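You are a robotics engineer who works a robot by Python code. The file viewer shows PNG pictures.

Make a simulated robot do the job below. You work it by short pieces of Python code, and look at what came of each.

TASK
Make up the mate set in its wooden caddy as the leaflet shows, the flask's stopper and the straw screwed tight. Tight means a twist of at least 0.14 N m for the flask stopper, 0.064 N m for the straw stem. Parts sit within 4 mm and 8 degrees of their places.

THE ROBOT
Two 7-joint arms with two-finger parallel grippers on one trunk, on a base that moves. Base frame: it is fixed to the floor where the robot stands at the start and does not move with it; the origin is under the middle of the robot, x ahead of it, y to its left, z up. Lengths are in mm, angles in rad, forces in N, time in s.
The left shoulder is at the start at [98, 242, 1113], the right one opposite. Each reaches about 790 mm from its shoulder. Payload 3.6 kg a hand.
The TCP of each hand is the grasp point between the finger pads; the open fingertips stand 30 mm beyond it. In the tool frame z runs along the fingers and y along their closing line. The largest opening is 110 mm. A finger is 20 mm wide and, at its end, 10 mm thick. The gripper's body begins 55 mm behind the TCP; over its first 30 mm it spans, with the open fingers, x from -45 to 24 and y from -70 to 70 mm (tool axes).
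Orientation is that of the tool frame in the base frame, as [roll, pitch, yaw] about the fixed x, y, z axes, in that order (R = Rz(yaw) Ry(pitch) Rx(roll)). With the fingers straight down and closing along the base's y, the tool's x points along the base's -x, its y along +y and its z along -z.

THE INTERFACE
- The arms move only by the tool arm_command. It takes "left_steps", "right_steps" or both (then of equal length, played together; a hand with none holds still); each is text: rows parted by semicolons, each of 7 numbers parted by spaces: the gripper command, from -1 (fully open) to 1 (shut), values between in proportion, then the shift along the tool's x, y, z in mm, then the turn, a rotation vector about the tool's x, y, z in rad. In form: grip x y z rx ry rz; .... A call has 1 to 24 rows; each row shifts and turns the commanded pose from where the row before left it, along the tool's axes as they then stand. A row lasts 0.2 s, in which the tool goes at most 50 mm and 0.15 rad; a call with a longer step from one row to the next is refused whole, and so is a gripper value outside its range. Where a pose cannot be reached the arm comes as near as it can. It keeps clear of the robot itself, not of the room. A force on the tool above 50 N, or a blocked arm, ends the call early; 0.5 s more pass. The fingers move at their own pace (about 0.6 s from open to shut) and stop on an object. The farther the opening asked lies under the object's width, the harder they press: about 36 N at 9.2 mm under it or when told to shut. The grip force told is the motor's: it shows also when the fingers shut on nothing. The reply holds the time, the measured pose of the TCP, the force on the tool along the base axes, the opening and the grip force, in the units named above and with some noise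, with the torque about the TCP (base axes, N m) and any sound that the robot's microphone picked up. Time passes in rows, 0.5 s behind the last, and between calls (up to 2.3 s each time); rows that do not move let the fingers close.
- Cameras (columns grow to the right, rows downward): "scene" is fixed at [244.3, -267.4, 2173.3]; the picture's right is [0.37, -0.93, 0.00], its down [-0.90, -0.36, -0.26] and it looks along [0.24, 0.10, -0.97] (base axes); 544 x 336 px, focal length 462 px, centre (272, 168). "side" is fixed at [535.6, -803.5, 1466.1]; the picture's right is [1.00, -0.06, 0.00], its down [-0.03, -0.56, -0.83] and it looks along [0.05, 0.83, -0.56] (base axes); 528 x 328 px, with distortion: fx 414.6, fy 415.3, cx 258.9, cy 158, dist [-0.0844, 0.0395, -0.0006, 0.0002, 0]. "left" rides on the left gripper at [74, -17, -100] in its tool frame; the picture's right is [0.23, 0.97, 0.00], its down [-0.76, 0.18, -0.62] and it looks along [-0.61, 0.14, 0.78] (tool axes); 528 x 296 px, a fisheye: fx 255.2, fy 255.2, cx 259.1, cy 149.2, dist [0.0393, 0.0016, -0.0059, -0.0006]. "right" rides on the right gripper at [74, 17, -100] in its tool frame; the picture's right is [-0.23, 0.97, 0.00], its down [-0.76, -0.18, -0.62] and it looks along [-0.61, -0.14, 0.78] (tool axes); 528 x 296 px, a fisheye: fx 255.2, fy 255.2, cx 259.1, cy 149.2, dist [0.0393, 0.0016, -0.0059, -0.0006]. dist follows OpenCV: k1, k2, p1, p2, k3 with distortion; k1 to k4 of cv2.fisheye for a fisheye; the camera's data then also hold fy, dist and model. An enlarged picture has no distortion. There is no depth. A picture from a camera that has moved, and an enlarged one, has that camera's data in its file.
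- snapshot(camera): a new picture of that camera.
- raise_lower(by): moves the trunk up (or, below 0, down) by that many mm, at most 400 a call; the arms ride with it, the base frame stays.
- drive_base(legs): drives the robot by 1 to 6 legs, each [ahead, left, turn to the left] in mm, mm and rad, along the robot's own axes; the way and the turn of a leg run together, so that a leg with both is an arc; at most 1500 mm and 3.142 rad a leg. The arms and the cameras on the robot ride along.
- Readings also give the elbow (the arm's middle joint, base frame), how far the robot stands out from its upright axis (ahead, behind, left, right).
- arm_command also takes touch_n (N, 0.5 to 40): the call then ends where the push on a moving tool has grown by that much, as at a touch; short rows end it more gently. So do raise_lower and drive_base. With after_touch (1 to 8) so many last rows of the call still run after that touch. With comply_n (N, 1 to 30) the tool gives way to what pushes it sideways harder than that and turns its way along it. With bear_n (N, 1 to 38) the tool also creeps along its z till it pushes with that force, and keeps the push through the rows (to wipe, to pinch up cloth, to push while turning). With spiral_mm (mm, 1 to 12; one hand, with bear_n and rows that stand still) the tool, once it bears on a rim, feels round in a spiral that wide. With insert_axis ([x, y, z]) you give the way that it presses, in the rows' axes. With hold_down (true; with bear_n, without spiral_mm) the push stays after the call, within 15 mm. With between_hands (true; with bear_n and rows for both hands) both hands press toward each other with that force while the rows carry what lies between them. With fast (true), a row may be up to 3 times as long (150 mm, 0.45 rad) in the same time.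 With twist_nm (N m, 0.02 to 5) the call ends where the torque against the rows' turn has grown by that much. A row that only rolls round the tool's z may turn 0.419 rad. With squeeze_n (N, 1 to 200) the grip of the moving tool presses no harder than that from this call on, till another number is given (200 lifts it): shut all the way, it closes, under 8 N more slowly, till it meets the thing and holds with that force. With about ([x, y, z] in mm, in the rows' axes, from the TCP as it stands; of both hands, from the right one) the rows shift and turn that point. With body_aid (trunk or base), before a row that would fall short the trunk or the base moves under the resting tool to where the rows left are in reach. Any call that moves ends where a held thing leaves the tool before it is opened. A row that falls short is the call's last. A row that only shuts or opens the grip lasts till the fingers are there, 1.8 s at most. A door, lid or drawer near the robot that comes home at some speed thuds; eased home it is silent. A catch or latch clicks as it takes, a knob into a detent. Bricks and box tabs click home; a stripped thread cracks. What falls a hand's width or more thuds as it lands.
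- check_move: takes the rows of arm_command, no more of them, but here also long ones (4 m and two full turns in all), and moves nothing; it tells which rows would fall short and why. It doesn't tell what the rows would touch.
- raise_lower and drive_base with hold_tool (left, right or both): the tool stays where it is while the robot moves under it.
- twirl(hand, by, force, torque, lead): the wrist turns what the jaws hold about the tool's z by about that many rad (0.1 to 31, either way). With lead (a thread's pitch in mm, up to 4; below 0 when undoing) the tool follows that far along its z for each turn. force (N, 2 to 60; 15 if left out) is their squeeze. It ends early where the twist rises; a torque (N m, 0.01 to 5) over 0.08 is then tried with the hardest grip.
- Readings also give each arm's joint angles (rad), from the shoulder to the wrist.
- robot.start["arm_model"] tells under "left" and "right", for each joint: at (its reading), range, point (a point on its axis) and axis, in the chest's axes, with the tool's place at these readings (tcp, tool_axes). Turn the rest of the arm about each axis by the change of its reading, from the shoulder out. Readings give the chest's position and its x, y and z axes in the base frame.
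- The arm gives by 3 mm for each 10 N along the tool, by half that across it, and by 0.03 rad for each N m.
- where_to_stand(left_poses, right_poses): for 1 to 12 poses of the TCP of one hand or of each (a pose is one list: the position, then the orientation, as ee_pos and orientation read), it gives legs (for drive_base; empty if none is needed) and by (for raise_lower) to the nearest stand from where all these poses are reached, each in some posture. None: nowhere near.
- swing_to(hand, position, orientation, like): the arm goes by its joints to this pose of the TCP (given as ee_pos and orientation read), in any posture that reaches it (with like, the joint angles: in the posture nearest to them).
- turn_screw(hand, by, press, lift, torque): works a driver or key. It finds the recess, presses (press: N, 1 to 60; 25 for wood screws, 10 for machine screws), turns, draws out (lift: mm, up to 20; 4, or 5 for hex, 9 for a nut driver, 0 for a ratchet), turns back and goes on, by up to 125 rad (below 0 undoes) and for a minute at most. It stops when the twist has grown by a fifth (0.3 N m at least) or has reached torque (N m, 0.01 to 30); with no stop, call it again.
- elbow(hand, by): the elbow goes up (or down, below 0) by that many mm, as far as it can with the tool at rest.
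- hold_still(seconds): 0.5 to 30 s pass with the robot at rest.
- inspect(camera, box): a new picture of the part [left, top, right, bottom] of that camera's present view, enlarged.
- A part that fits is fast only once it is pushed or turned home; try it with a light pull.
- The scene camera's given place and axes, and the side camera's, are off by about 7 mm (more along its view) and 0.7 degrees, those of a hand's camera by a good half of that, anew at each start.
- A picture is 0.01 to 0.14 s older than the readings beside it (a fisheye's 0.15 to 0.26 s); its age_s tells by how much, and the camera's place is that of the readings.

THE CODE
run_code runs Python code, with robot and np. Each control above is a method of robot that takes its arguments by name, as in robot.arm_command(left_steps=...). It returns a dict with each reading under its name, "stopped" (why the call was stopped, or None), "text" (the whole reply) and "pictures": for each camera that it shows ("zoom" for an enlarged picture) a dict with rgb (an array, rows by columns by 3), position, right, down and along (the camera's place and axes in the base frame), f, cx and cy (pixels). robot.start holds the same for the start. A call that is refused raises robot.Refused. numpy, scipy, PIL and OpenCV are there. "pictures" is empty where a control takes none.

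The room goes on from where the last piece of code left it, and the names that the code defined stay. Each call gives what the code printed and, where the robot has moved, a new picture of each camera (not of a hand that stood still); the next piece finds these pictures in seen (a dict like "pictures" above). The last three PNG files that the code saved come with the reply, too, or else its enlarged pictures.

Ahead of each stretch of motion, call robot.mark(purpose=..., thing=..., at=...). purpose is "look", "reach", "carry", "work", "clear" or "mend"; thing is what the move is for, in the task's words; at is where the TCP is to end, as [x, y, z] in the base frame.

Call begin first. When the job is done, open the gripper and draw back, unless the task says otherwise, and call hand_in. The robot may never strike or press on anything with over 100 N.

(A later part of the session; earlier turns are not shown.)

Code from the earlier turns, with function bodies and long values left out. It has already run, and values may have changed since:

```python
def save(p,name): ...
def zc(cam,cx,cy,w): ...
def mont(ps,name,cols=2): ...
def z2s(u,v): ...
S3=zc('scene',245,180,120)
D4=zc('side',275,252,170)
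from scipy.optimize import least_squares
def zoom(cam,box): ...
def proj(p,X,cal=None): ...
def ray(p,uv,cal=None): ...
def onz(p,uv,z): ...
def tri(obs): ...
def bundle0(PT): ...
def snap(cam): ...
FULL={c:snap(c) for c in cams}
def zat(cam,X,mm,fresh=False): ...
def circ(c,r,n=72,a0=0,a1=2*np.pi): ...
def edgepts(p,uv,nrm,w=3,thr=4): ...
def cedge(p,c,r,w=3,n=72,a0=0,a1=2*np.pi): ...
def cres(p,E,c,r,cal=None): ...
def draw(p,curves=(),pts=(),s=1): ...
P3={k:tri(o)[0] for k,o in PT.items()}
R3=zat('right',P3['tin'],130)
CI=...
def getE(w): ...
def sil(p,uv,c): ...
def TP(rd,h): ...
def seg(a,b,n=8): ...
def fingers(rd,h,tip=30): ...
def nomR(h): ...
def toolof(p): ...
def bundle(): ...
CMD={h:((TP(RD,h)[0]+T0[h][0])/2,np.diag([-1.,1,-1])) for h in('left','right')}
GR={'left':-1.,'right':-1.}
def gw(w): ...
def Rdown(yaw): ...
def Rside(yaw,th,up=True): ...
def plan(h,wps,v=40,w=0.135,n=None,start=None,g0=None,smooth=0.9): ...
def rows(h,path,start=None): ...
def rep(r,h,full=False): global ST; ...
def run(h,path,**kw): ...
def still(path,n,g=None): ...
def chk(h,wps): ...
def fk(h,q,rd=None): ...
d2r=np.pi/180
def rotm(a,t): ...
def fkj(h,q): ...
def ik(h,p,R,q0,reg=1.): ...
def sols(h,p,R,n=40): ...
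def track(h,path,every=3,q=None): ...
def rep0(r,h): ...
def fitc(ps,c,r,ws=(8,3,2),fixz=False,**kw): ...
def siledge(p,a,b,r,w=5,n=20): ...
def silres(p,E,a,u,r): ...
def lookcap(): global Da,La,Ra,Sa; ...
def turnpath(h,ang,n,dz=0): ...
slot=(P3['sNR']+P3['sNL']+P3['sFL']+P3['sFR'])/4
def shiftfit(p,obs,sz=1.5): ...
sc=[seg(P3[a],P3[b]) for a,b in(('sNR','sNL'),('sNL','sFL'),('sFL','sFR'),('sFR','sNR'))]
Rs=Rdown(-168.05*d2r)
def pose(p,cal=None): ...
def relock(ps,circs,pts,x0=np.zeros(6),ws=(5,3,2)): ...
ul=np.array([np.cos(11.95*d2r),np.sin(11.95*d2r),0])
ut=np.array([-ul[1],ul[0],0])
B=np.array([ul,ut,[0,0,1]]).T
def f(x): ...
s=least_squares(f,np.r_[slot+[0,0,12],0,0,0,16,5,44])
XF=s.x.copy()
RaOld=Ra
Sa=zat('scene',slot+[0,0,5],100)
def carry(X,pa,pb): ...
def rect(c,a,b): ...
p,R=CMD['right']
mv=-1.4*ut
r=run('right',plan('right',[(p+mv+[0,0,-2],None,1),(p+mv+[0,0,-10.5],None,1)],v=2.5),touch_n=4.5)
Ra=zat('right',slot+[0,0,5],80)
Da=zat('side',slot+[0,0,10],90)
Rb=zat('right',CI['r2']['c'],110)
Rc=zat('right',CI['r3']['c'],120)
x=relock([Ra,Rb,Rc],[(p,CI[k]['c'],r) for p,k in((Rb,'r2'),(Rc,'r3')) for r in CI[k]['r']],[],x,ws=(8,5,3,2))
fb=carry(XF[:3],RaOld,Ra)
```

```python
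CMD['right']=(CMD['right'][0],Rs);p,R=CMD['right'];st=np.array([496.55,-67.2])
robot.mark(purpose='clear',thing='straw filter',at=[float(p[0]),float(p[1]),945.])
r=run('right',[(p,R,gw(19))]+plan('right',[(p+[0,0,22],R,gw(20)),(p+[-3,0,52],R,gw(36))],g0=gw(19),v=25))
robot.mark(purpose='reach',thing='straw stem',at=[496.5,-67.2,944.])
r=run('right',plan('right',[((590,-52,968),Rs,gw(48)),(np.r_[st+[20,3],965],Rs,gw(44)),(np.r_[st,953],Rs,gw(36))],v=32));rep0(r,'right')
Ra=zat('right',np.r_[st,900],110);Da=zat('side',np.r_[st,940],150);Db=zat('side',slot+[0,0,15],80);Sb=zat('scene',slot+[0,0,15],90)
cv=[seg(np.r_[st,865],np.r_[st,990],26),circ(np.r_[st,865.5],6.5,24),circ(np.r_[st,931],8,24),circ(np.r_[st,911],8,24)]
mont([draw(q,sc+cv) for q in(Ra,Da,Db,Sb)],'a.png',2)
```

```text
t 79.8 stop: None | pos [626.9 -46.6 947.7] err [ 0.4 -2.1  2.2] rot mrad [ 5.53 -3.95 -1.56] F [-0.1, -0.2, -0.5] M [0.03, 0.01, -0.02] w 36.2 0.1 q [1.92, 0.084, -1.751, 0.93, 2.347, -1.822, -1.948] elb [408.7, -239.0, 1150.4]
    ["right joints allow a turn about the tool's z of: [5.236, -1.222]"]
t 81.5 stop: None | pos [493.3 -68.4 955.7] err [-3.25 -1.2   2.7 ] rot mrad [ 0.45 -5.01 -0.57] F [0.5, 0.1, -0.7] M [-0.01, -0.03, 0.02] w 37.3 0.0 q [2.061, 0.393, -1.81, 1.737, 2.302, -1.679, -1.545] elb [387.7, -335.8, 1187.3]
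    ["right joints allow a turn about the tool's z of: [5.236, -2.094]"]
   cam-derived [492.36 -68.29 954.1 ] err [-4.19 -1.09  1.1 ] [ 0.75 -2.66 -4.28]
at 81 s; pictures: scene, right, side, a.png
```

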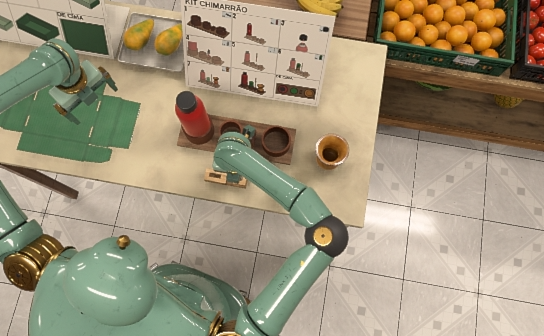

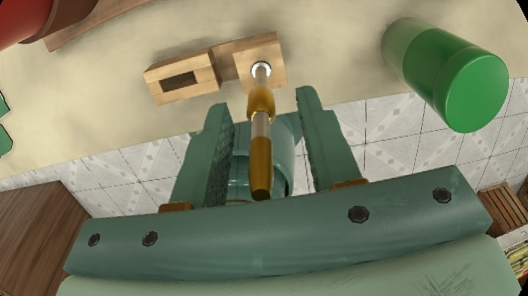

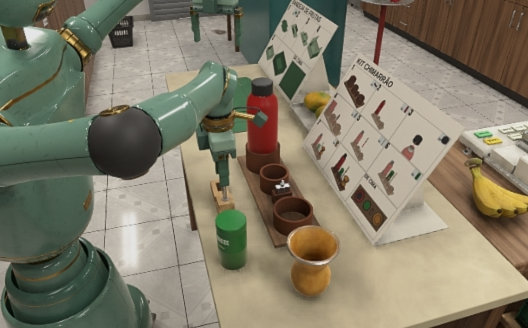

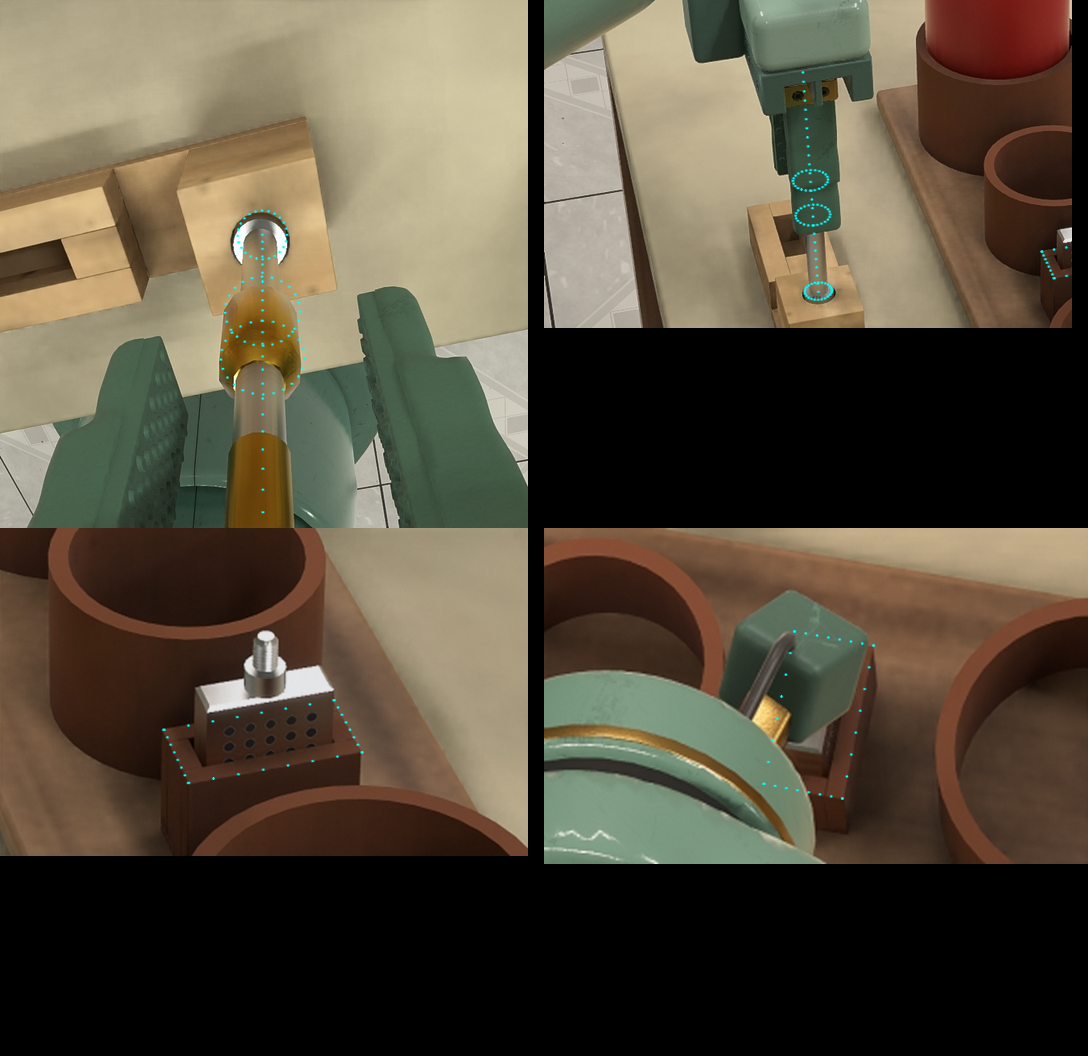

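```python
o,R=toolof(Ra)
for u,z in(((260,242),865.5),): X=onz(Ra,u,z);print(X,(X-o)@R)
Rb=zat('right',np.r_[st,965],60);Dc=zat('side',np.r_[st,925],70)
mont([draw(Rb,[circ(np.r_[st,989.8],3.5,24),circ(np.r_[st,958],5,24)]),draw(Dc,cv+[o+seg([i*10,j*18.6,30],[i*10,j*18.6,10],5)@R.T for i in(1,-1) for j in(1,-1)],s=2)],'a.png')
oo,dd=ray(Db,(265,108));print([oo+dd*(y-oo[1])/dd[1] for y in(-44.5,-45.5)])
```

```text
[494.66 -66.67 865.5 ] [ 2.34 -1.1  88.61]
[array([629.8 , -44.5 , 892.75]), array([629.68, -45.5 , 893.5 ])]
at 81 s; pictures: none, as the robot has not moved
```

View /workdir/runs/start0/a.png

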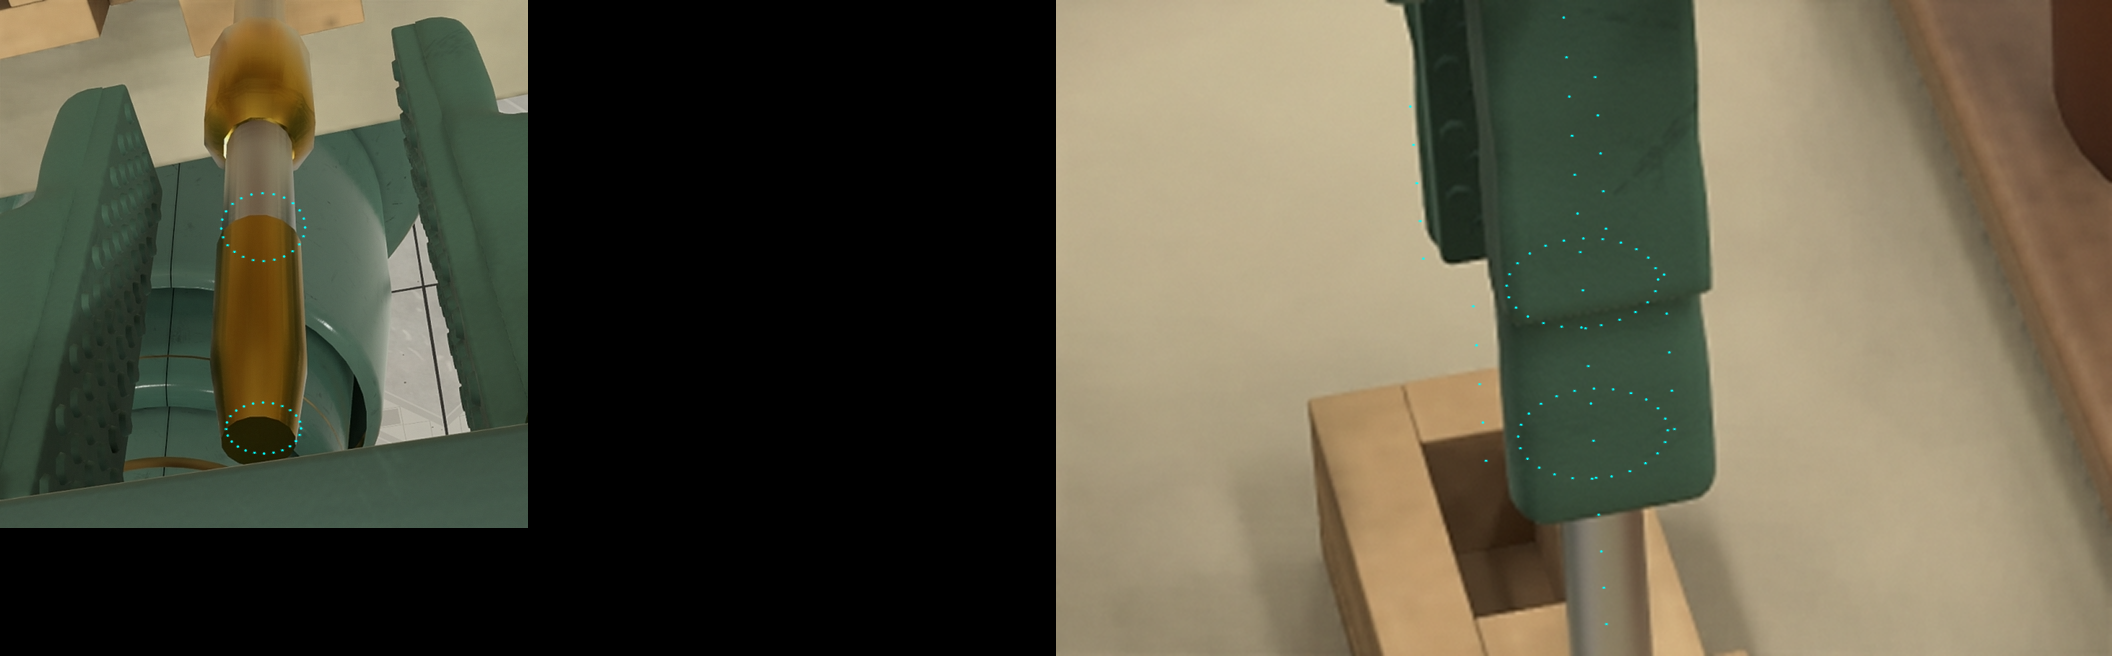

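```python
p,R=CMD['right']
r=run('right',plan('right',[(p+[2.4,1.4,-9],None,gw(26))],v=6));rep0(r,'right')
def stemlook():
    global Ra,Rb,Dc
    Ra=zat('right',np.r_[st,865],60);Rb=zat('right',np.r_[st,960],60);Dc=zat('side',np.r_[st,920],70);o,R=toolof(Ra)
    tc=lambda z,r:o+circ([0,0,z],r,24)@R.T
    mont([draw(Ra,[tc(o[2]-865.5,6.5),tc(o[2]-864,7.5)]),draw(Rb,[tc(o[2]-989.8,3.5),tc(o[2]-958,5)]),draw(Dc,[o+seg([i*10,j*13,30],[i*10,j*13,10],5)@R.T for i in(1,-1) for j in(1,-1)])],'a.png',3)
stemlook()
```

```text
t 82.9 stop: None | pos [497.8 -66.6 948.2] err [-1.15 -0.8   4.2 ] rot mrad [ 1.97 -1.63 -1.57] F [0.0, -0.5, -0.1] M [0.0, 0.03, -0.02] w 24.9 0.1 q [2.04, 0.386, -1.812, 1.719, 2.286, -1.674, -1.555] elb [389.6, -332.3, 1180.5]
    ["right joints allow a turn about the tool's z of: [5.236, -2.094]"]
   cam-derived [496.32 -66.37 946.48] err [-2.63 -0.57  2.48] [ 0.01 -0.24 -5.54]
at 83 s; pictures: scene, right, side, a.png
```

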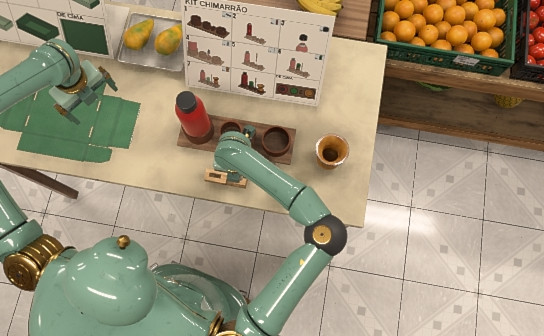

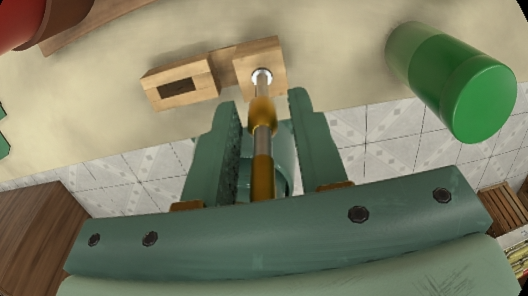

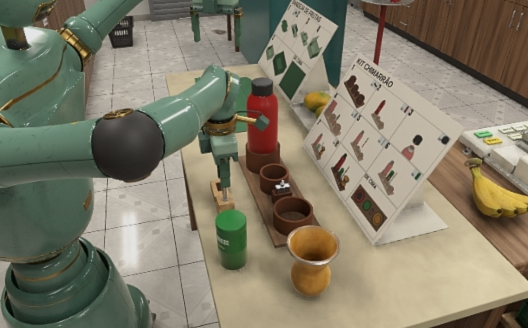

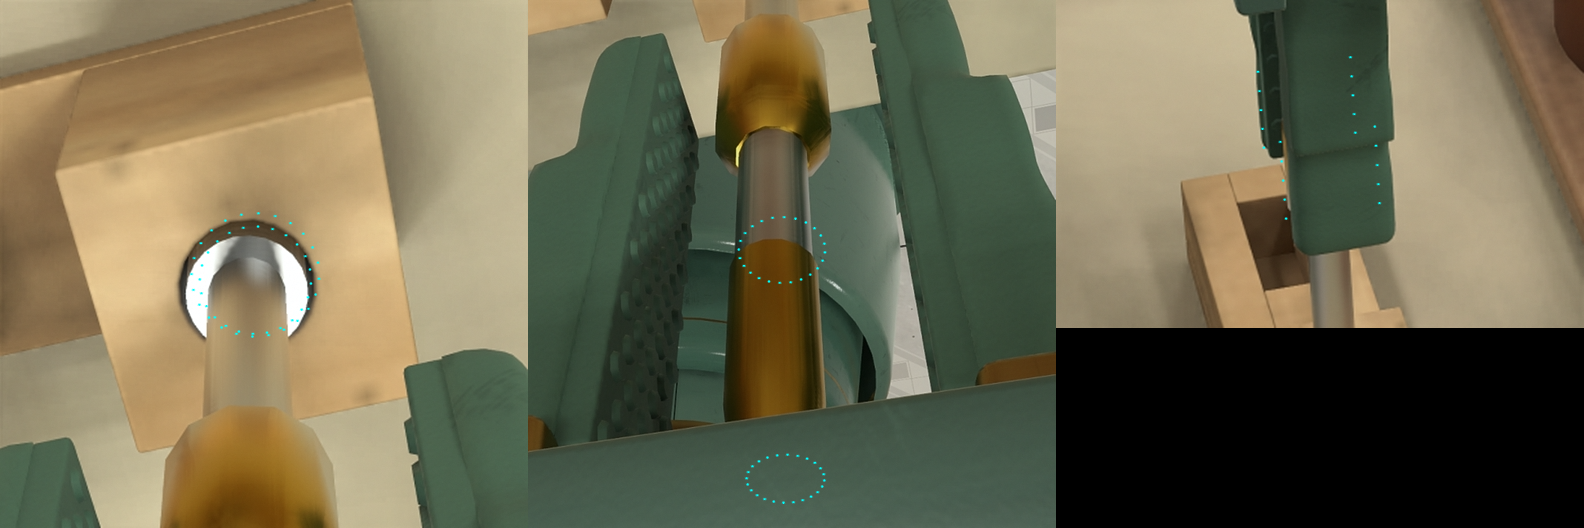

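```python
p,R=CMD['right'];p2=p+[-.8,.4,-1.5]
r=run('right',[(p2,R,gw(25)),(p2,R,1.)],squeeze_n=15);rep0(r,'right')
nip=np.array([629.8,-44.8,892.9])
if 12<r['right_width']<18:
    Rg1=zat('right',np.r_[st,865],60)
    robot.mark(purpose='carry',thing='straw stem',at=[629.8,-44.8,1003.])
    r=run('right',plan('right',[(p2+[0,0,68],R,1),(p2+[25,4,92],R,1),(np.r_[nip[:2]-[1,0],p2[2]+92],R,1),(np.r_[nip[:2]-[1,0],p2[2]+82],R,1)],v=22));rep0(r,'right')
    Ra=zat('right',nip+[0,0,15],70);Da=zat('side',nip+[0,0,25],90);Sa=zat('scene',nip+[0,0,20],100)
    mont([draw(q,sc+[seg(nip,nip+[0,0,80],9)]) for q in(Ra,Rg1,Da,Sa)],'a.png',2)
```

```text
t 84.0 stop: None | pos [497.6 -66.7 945.8] err [-0.55 -1.3   3.3 ] rot mrad [ 1.56  0.33 -3.57] F [-0.6, -0.1, 0.2] M [0.0, -0.01, 0.01] w 15.0 13.4 q [2.053, 0.382, -1.829, 1.721, 2.288, -1.653, -1.564] elb [389.3, -329.9, 1183.6]
    ["right joints allow a turn about the tool's z of: [5.236, -2.094]"]
   cam-derived [496.55 -66.27 944.64] err [-1.6  -0.87  2.14] [ 0.76  0.46 -5.83]
t 86.8 stop: None | pos [ 629.3  -46.7 1027.6] err [ 0.5 -1.9  3.1] rot mrad [ 1.56  0.33 -1.57] F [0.3, -0.2, 0.3] M [-0.02, 0.0, 0.0] w 15.0 13.2 q [2.054, 0.038, -1.745, 0.815, 2.538, -2.002, -1.922] elb [399.0, -222.6, 1188.5]
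    ["right joints allow a turn about the tool's z of: [5.061, -1.571]"]
   cam-derived [ 625.76  -46.43 1026.33] err [-3.04 -1.63  1.83] [ 1.62  0.35 -5.27]
at 87 s; pictures: scene, right, side, a.png
```

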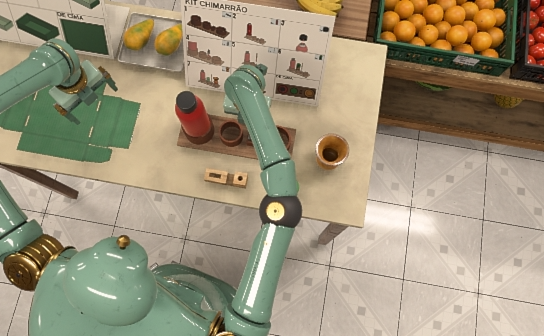

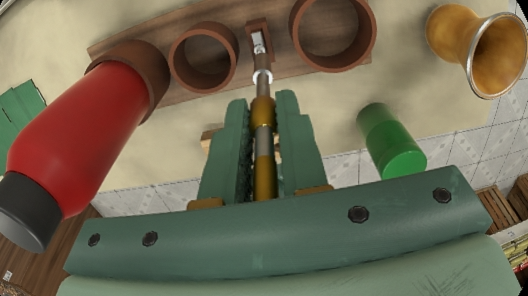

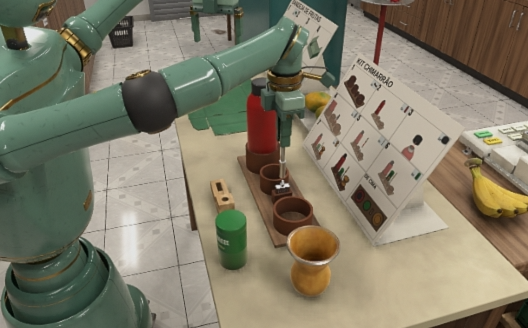

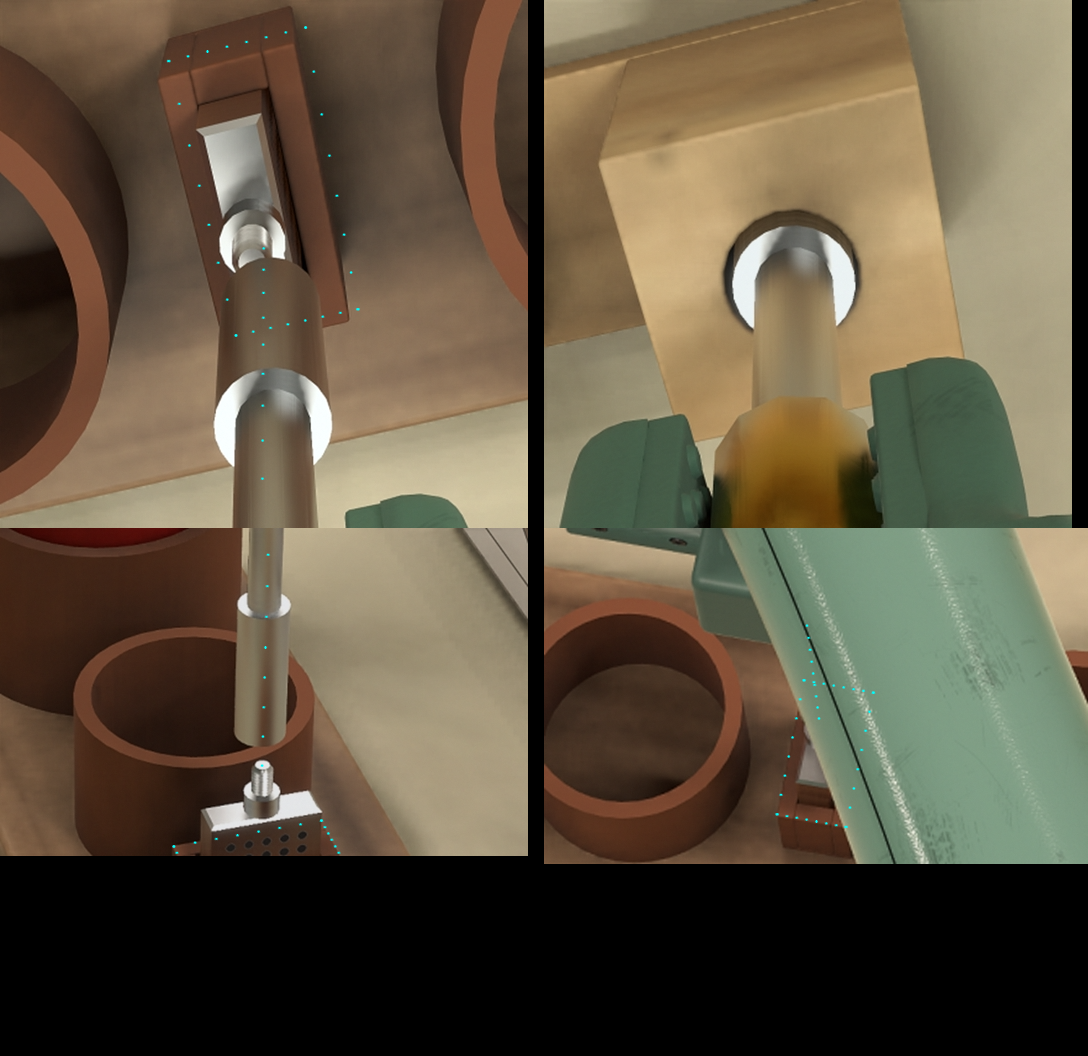

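```python
def lockhand(extra,x0):
    Rb=zat('right',CI['r2']['c'],110);Rc=zat('right',CI['r3']['c'],120)
    return relock(extra+[Rb,Rc],[(p,CI[k]['c'],r) for p,k in((Rb,'r2'),(Rc,'r3')) for r in CI[k]['r']],[],x0,ws=(9,6,3,2))
d=shiftfit(Ra,[('sFL',(160,79)),('sFR',(297,45)),('sNR',(349,319))])
x=lockhand([Ra],np.r_[-d,0,0,0]);shiftfit(Ra,[('sFL',(160,79)),('sFR',(297,45)),('sNR',(349,319))])
col=tri([(Ra,(252,243)),(Da,(262,262))]);print('filter collar',col)
print('nip',tri([(Ra,(253,266)),(Da,(262,236))]))
stp=tri([(Ra,(273,424)),(Da,(264,77))]);print('socket top',stp)
Eb=cedge(Da,stp[0]-[0,0,43],6.7,4,24,np.pi*1.1,np.pi*1.9);Er=cedge(Ra,stp[0]-[0,0,43],6.7,6,24,-1.3,1.3)
s=least_squares(lambda x:np.r_[cres(Da,Eb,x[:3],x[3]),cres(Ra,Er,x[:3],x[3]),(x[3]-6.7)*5],np.r_[stp[0]-[0,0,43],6.7],loss='cauchy');print('socket bottom',s.x,np.median(abs(s.fun)))
SB=s.x[:3].copy();STP=stp[0].copy();RaOld=Ra
o,R=toolof(Ra);lk=Ra.pop('lock');Rn=dict(Ra);Ra['lock']=lk
print('in tool',(carry(SB,Ra,Rn)-o)@R,(carry(STP,Ra,Rn)-o)@R)
mont([draw(q,[circ(SB,s.x[3],24),circ(STP,s.x[3],24),circ(col[0],4.6,24)],s=2) for q in(Ra,Da)],'a.png')
```

```text
[-2.57  1.37 -1.04] [ 0.44 -0.83 -0.4  -0.28 -0.04  1.32 -0.69]
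lock [ 2.01 -0.98 -0.57 -3.67  0.4  -4.19] 0.19352425558141534
[-0.57 -0.32 -1.17] [ 0.23 -0.58 -0.56 -0.43  0.37  1.23 -0.78]
filter collar (array([630.08, -44.61, 884.11]), array([0.05, 0.05]))
nip (array([629.68, -44.84, 893.43]), array([0.22, 0.22]))
socket top (array([628.44, -47.49, 948.77]), array([0.49, 0.49]))
socket bottom [628.08 -47.31 906.29   6.6 ] 0.3969456769770022
in tool [  0.52  -0.3  119.5 ] [ 0.78  0.03 77.02]
at 87 s; pictures: none, as the robot has not moved
```

View /workdir/runs/start0/a.png

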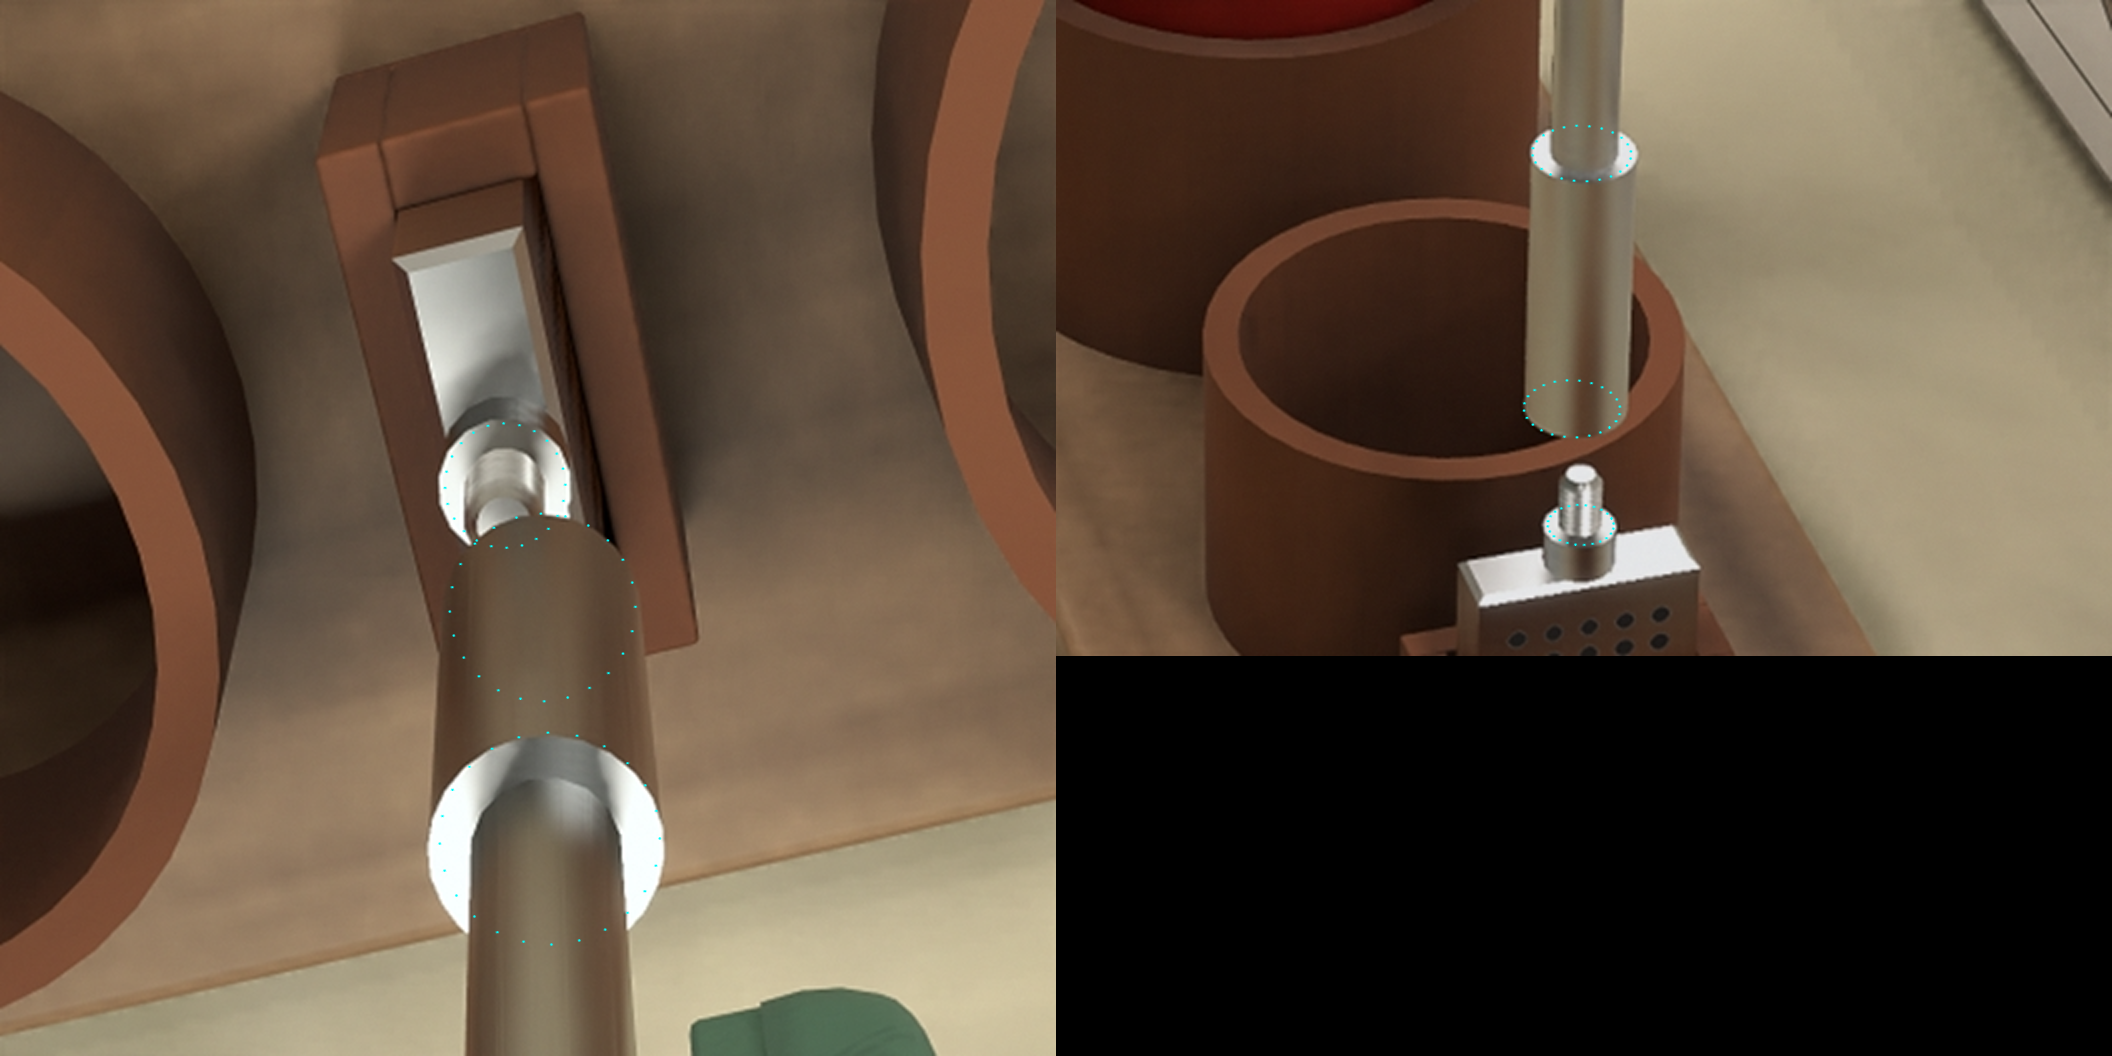

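```python
nip=np.array([629.9,-44.7,893.4]);SB=np.array([628.5,-47.3,906.7])
p,R=CMD['right']
r=run('right',plan('right',[(p+[1.3,2.3,-9.5],None,1)],v=5));rep0(r,'right')
def socklook():
    global x,Ra,Da
    Ra=zat('right',nip+[0,0,5],60);Da=zat('side',nip+[0,0,10],80)
    x=lockhand([Ra],x);sb=carry(SB,RaOld,Ra);print('socket-nip',sb-nip,sb)
    mont([draw(Ra,[circ(sb,7.1,24),circ(col[0],4.9,24)]+sc),draw(Da,[circ(sb,7.1,24),circ(col[0],4.9,24)],s=2)],'a.png')
socklook()
```

```text
t 87.7 stop: None | pos [ 631.   -44.2 1015.4] err [ 0.9 -1.7  0.4] rot mrad [ 1.56  0.33 -3.57] F [-0.1, -0.6, -0.3] M [0.02, 0.04, -0.01] w 15.0 14.0 q [2.033, 0.031, -1.744, 0.808, 2.513, -1.984, -1.932] elb [404.2, -222.4, 1183.8]
    ["right joints allow a turn about the tool's z of: [5.061, -1.571]"]
   cam-derived [ 627.35  -43.91 1015.63] err [-2.75 -1.41  0.63] [-0.75  0.41 -4.67]
lock [ 3.03 -1.8   0.87 -0.35 -0.11 -4.01] 0.21121366123205876
socket-nip [ 1.32 -0.48  4.  ] [631.22 -45.18 897.4 ]
at 88 s; pictures: scene, right, side
```

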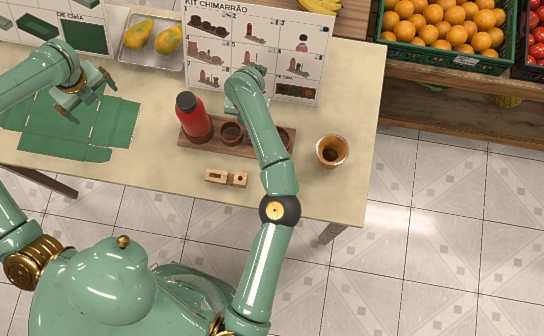

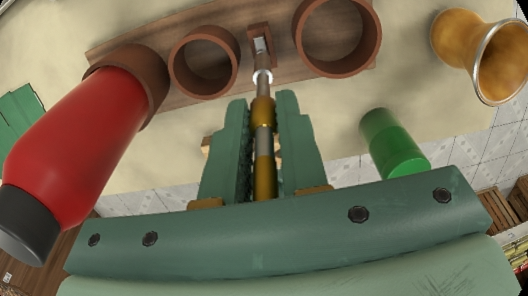

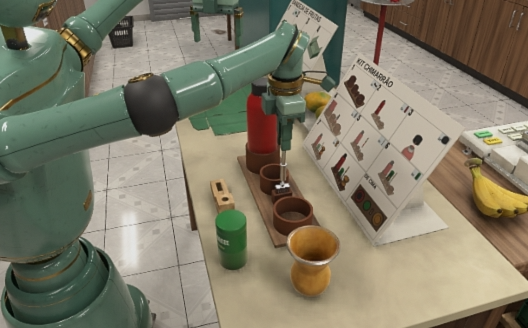

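View /workdir/runs/start0/a.png

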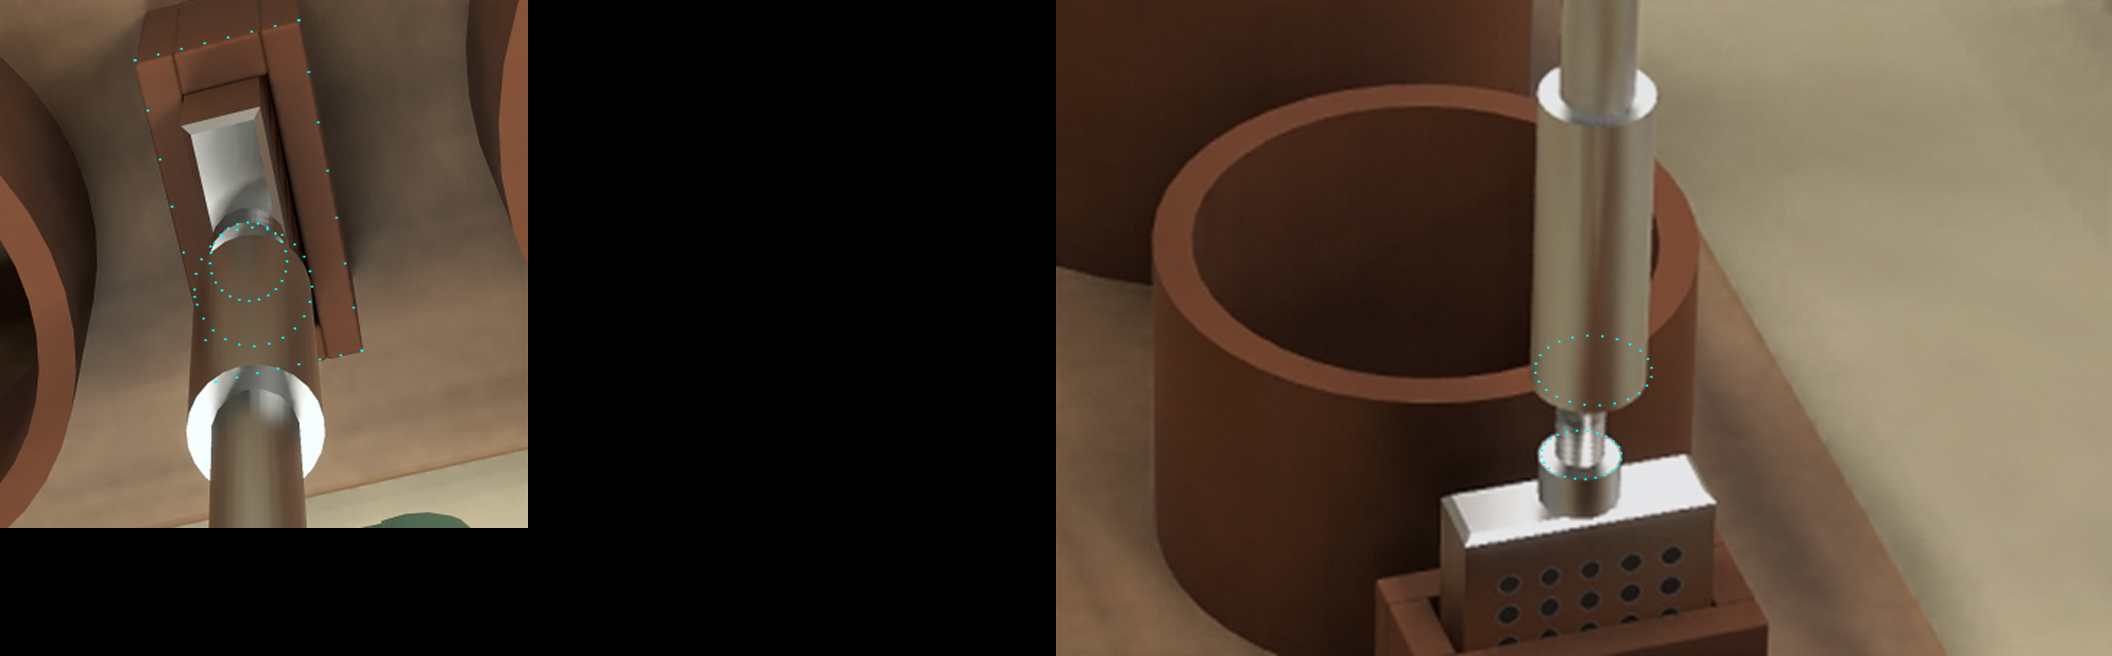

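```python
p,R=CMD['right']
r=run('right',plan('right',[(p+[-.8,.2,-2],None,1),(p+[-.8,.2,-14],None,1)],v=1.8),touch_n=2.5);rep0(r,'right')
def socklook():
    global x,Ra,Da
    Ra=zat('right',nip+[0,0,5],60);Da=zat('side',nip+[0,0,10],80)
    x=lockhand([Ra],x);sb=carry(SB,RaOld,Ra);print('socket-nip',sb-nip,sb)
    mont([draw(Ra,sc),draw(Da,[circ(col[0],4.9,24)],s=2)[:,264:792]],'a.png')
socklook()
```

```text
t 89.8 stop: stopped in row 8 (right hand): the force on the tool changed by as much as was asked; the commanded pose now lies on the row's line, as far along as the tool got | pos [ 629.4  -43.2 1007.5] err [ 0.1 -0.9  6.5] rot mrad [-0.58 -0.12 -3.57] F [0.5, -0.4, -0.9] M [-0.08, -0.03, -0.02] w 15.0 13.2 q [2.019, 0.037, -1.744, 0.829, 2.489, -1.963, -1.929] elb [401.7, -224.6, 1179.5]
    ["right joints allow a turn about the tool's z of: [5.061, -1.222]", "stopped in row 8 (right hand): the force on the tool changed by as much as was asked; the commanded pose now lies on the row's line, as far along as the tool got"]
   cam-derived [ 627.05  -42.29 1007.65] err [-2.35  0.91  0.15] [-1.61 -0.46 -1.99]
lock [ 2.48 -2.03 -1.05 -0.5  -1.76 -4.6 ] 0.2061057810457021
socket-nip [ 0.94  0.75 -6.01] [630.84 -43.95 887.39]
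at 90 s; pictures: scene, right, side, a.png
```

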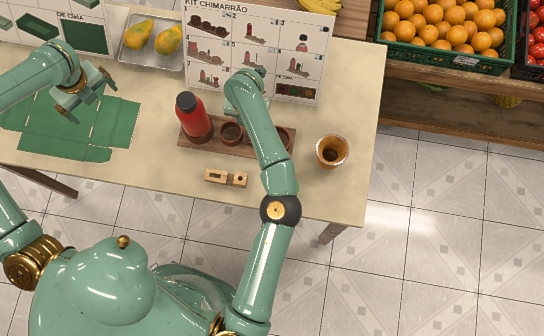

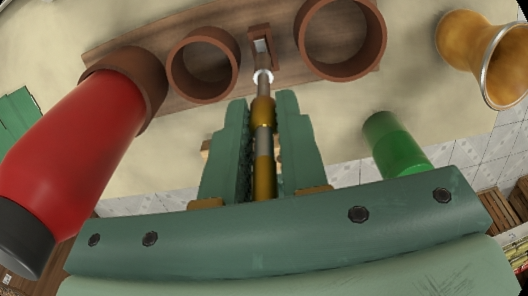

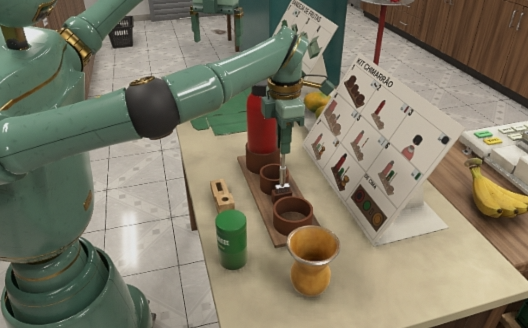

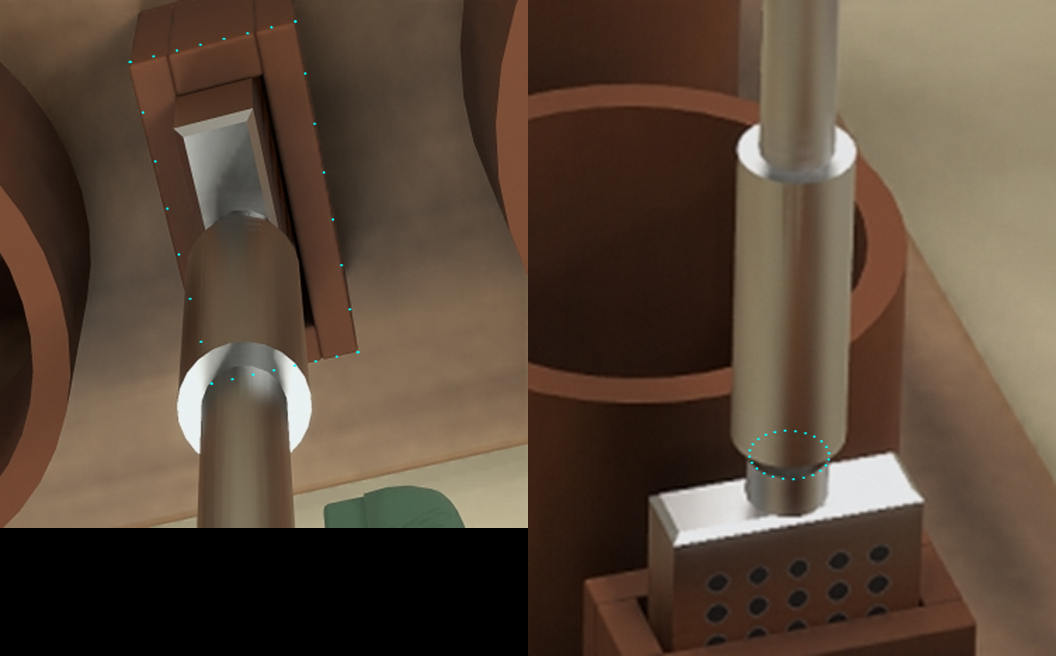

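```python
CMD['right']=(CMD['right'][0],Rs)
tp=[(p+[0,-.5,0],R,g) for p,R,g in turnpath('right',4.5,18)];print(robot.check_move(right_steps=rows('right',tp))['text'])
robot.mark(purpose='work',thing='straw stem',at=[629.5,-44.,1004.])
r=run('right',tp,bear_n=3,twist_nm=0.07);rep0(r,'right')
def look2():
    global Ra,Da
    Ra=zat('right',nip+[0,0,0],70,True);Da=zat('side',nip+[0,0,10],80)
    mont([draw(Ra,sc),draw(Da,[circ(col[0],4.9,24)]+sc,s=2)[:,264:792]],'a.png')
look2()
```

```text
every row is in reach
t 93.9 stop: None | pos [ 628.8  -43.5 1006.1] err [-0.6  0.2 -1.4] rot mrad [2.98 0.69 0.25] F [0.3, -0.6, 1.4] M [-0.06, -0.01, 0.01] w 15.0 13.2 q [2.215, -0.051, -2.265, 0.833, 2.882, -1.682, 2.316] elb [388.8, -202.9, 1221.5]
    ["right joints allow a turn about the tool's z of: [0.698, -5.934]"]
   cam-derived [ 628.27  -43.67 1006.15] err [-1.13  0.03 -1.35] [ 0.83 -0.65 -4.23]
at 94 s; pictures: scene, right, side, a.png
```

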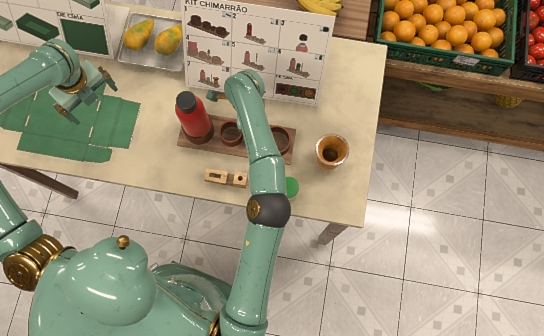

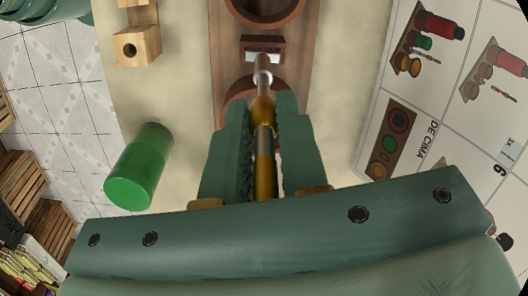

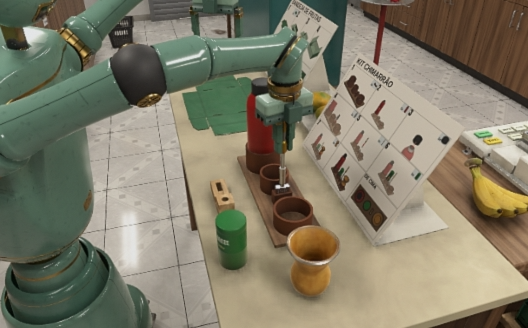

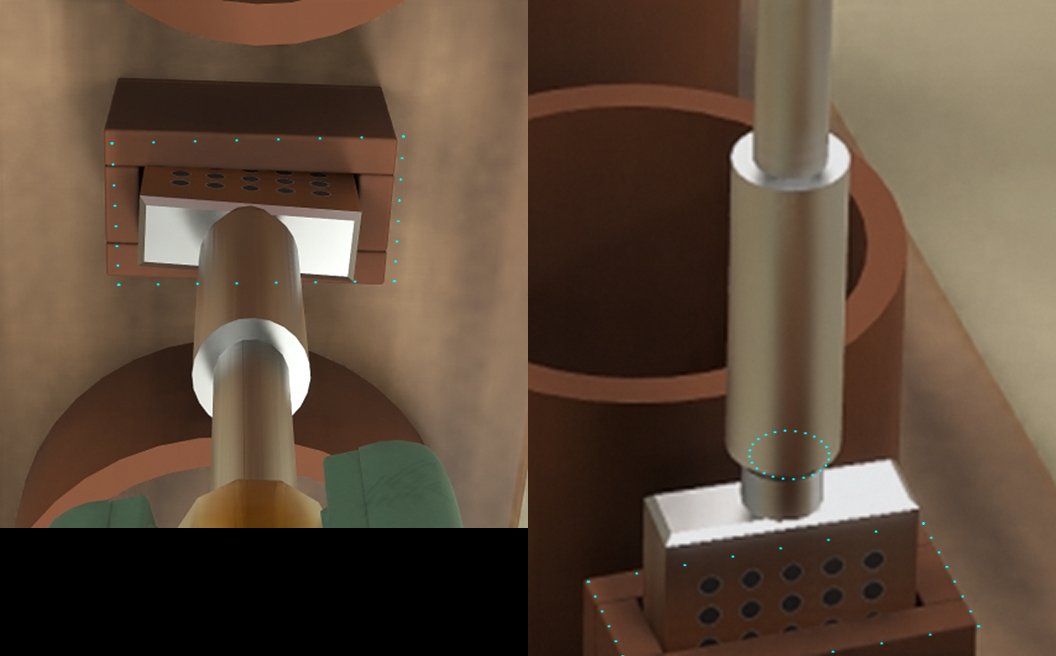

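```python
r=robot.twirl(hand='right',by=18,force=15,torque=0.1,lead=1.0);print(r['text']);ST=r
look2()
```

```text
t: 132.2
left_ee_pos: [486.7, 299.9, 1134.7]
left_orientation: [3.141, 0.005, 1.195]
left_wrist_force: [0.2, 0.2, -0.3]
left_mean force: [-0.05, -0.08, 0.04]
left_moment: [-0.01, 0.04, -0.01]
left_width: 109.7
left_grasp_force: 0.0
left_joint angles: [2.45, 0.916, -1.796, 1.67, 2.854, -2.314, -0.33]
left_elbow: [272.6, 469.5, 1240.2]
right_ee_pos: [631.0, -43.5, 1006.2]
right_orientation: [-3.138, 0.007, -2.037]
right_wrist_force: [0.1, -0.2, 1.2]
right_mean force: [-0.25, 0.36, 0.1]
right_moment: [-0.02, -0.02, -0.01]
right_width: 24.7
right_grasp_force: 0.2
right_joint angles: [1.806, 0.028, -1.23, 0.84, 2.194, -2.306, 0.525]
right_elbow: [407.1, -224.2, 1128.2]
trunk travel left (down, up): [-230.0, 533.0]
robot x, y, heading: [2.1, 0.3, -0.002]
stands out: [690.0, 270.0, 543.0, 304.0]
chest position: [79.5, 2.1, 1117.6]
chest axes: [[0.976, 0.0, -0.2178], [0.0, 1.0, -0.0001], [0.2178, 0.0001, 0.976]]
fingers rolled: 14.416
strokes: 7
stopped: the twist at the wrist rose to the torque asked for
at 132 s; pictures: scene, right, side, a.png
```

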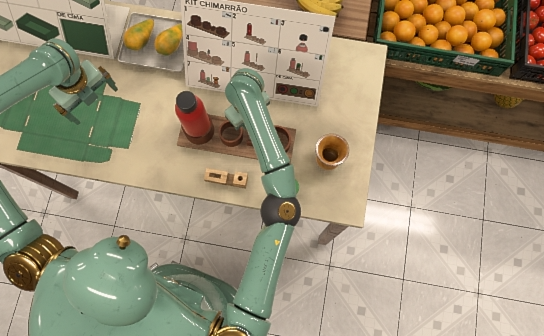

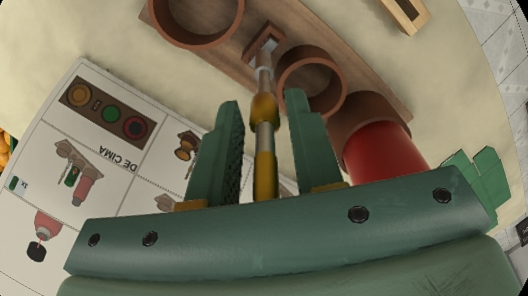

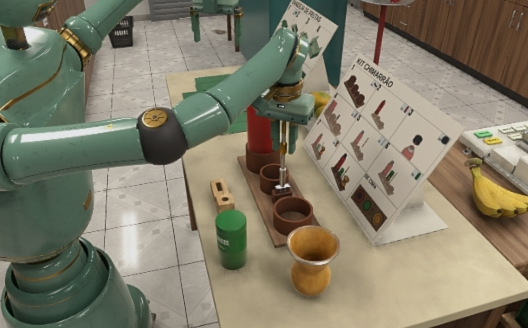

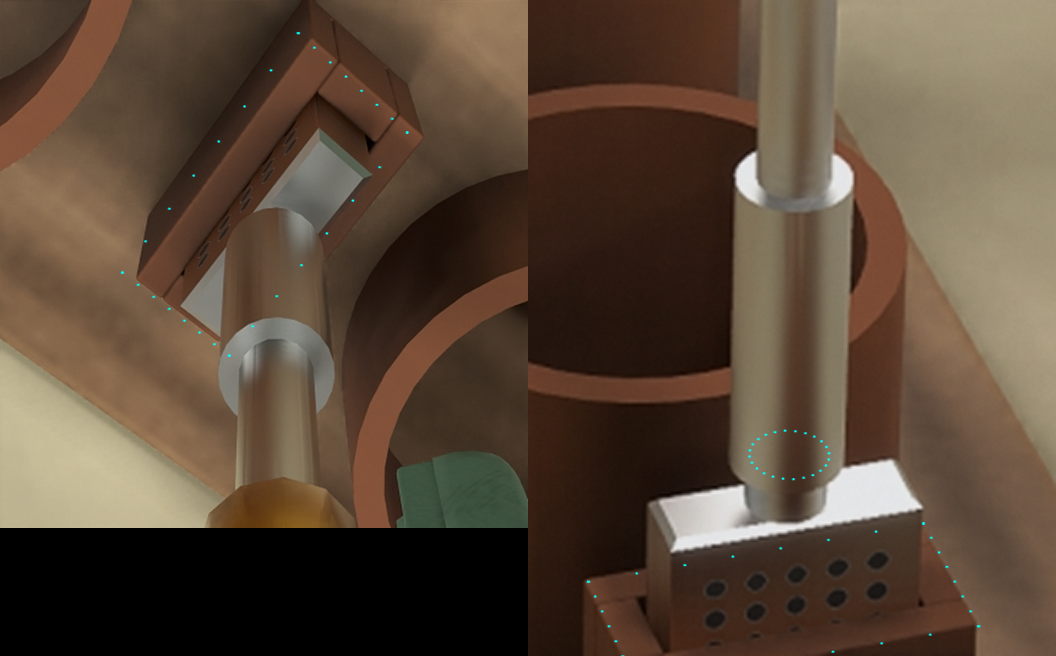

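```python
Rt=Rdown(63*d2r);CMD['right']=((TP(ST,'right')[0]+toolof(FULL['right'])[0])/2,TP(ST,'right')[1]);GR['right']=gw(24.7);p,R=CMD['right']
tin=fitc([S3,D4,R3],P3['tin']-[0,0,1],29.1,(2,1.5));gd=P3['gourd'].copy()
pc=p+50*R[:,0]+[0,0,10]
robot.mark(purpose='clear',thing='straw stem',at=[float(v) for v in pc])
r=run('right',plan('right',[(p+[0,0,8]+4*R[:,0],R,gw(45)),(pc,Rt,gw(66))],v=20))
robot.mark(purpose='reach',thing='yerba tin',at=[float(tin[0]),float(tin[1]),935.])
r=run('right',plan('right',[(np.r_[tin[:2],988],Rt,gw(84)),(np.r_[tin[:2],952],Rt,gw(80))],v=32));rep0(r,'right')
Ra=zat('right',tin,110);Da=zat('side',tin,110)
mont([draw(q,[circ(tin,29.1)]+fingers(r,'right')) for q in(Ra,Da)],'a.png')
```

```text
fitc [ 512.63 -209.4   929.26] med 0.2958539704665999
t 133.6 stop: None | pos [ 606.   -89.3 1015.5] err [-1.67 -1.2  -0.69] rot mrad [ 0.62 -0.98 -3.97] F [-0.3, 0.5, -0.7] M [-0.02, -0.03, -0.02] w 66.0 0.0 q [1.813, 0.229, -1.272, 1.127, 2.335, -2.353, 0.667] elb [408.5, -284.6, 1128.4]
    ["right joints allow a turn about the tool's z of: [2.967, -4.014]"]
t 135.6 stop: None | pos [ 513.3 -209.1  949.7] err [ 0.67  0.3  -2.3 ] rot mrad [-4.18  2.8  -1.97] F [-0.1, 0.8, 0.1] M [0.01, 0.01, -0.02] w 80.4 0.2 q [1.618, 0.752, -1.255, 1.812, 2.302, -2.251, 0.742] elb [342.4, -435.8, 1079.1]
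    ["right joints allow a turn about the tool's z of: [2.967, -4.189]"]
   cam-derived [ 511.55 -208.73  949.84] err [-1.08  0.67 -2.16] [-1.54 -0.59 -5.97]
at 136 s; pictures: scene, right, side, a.png
```

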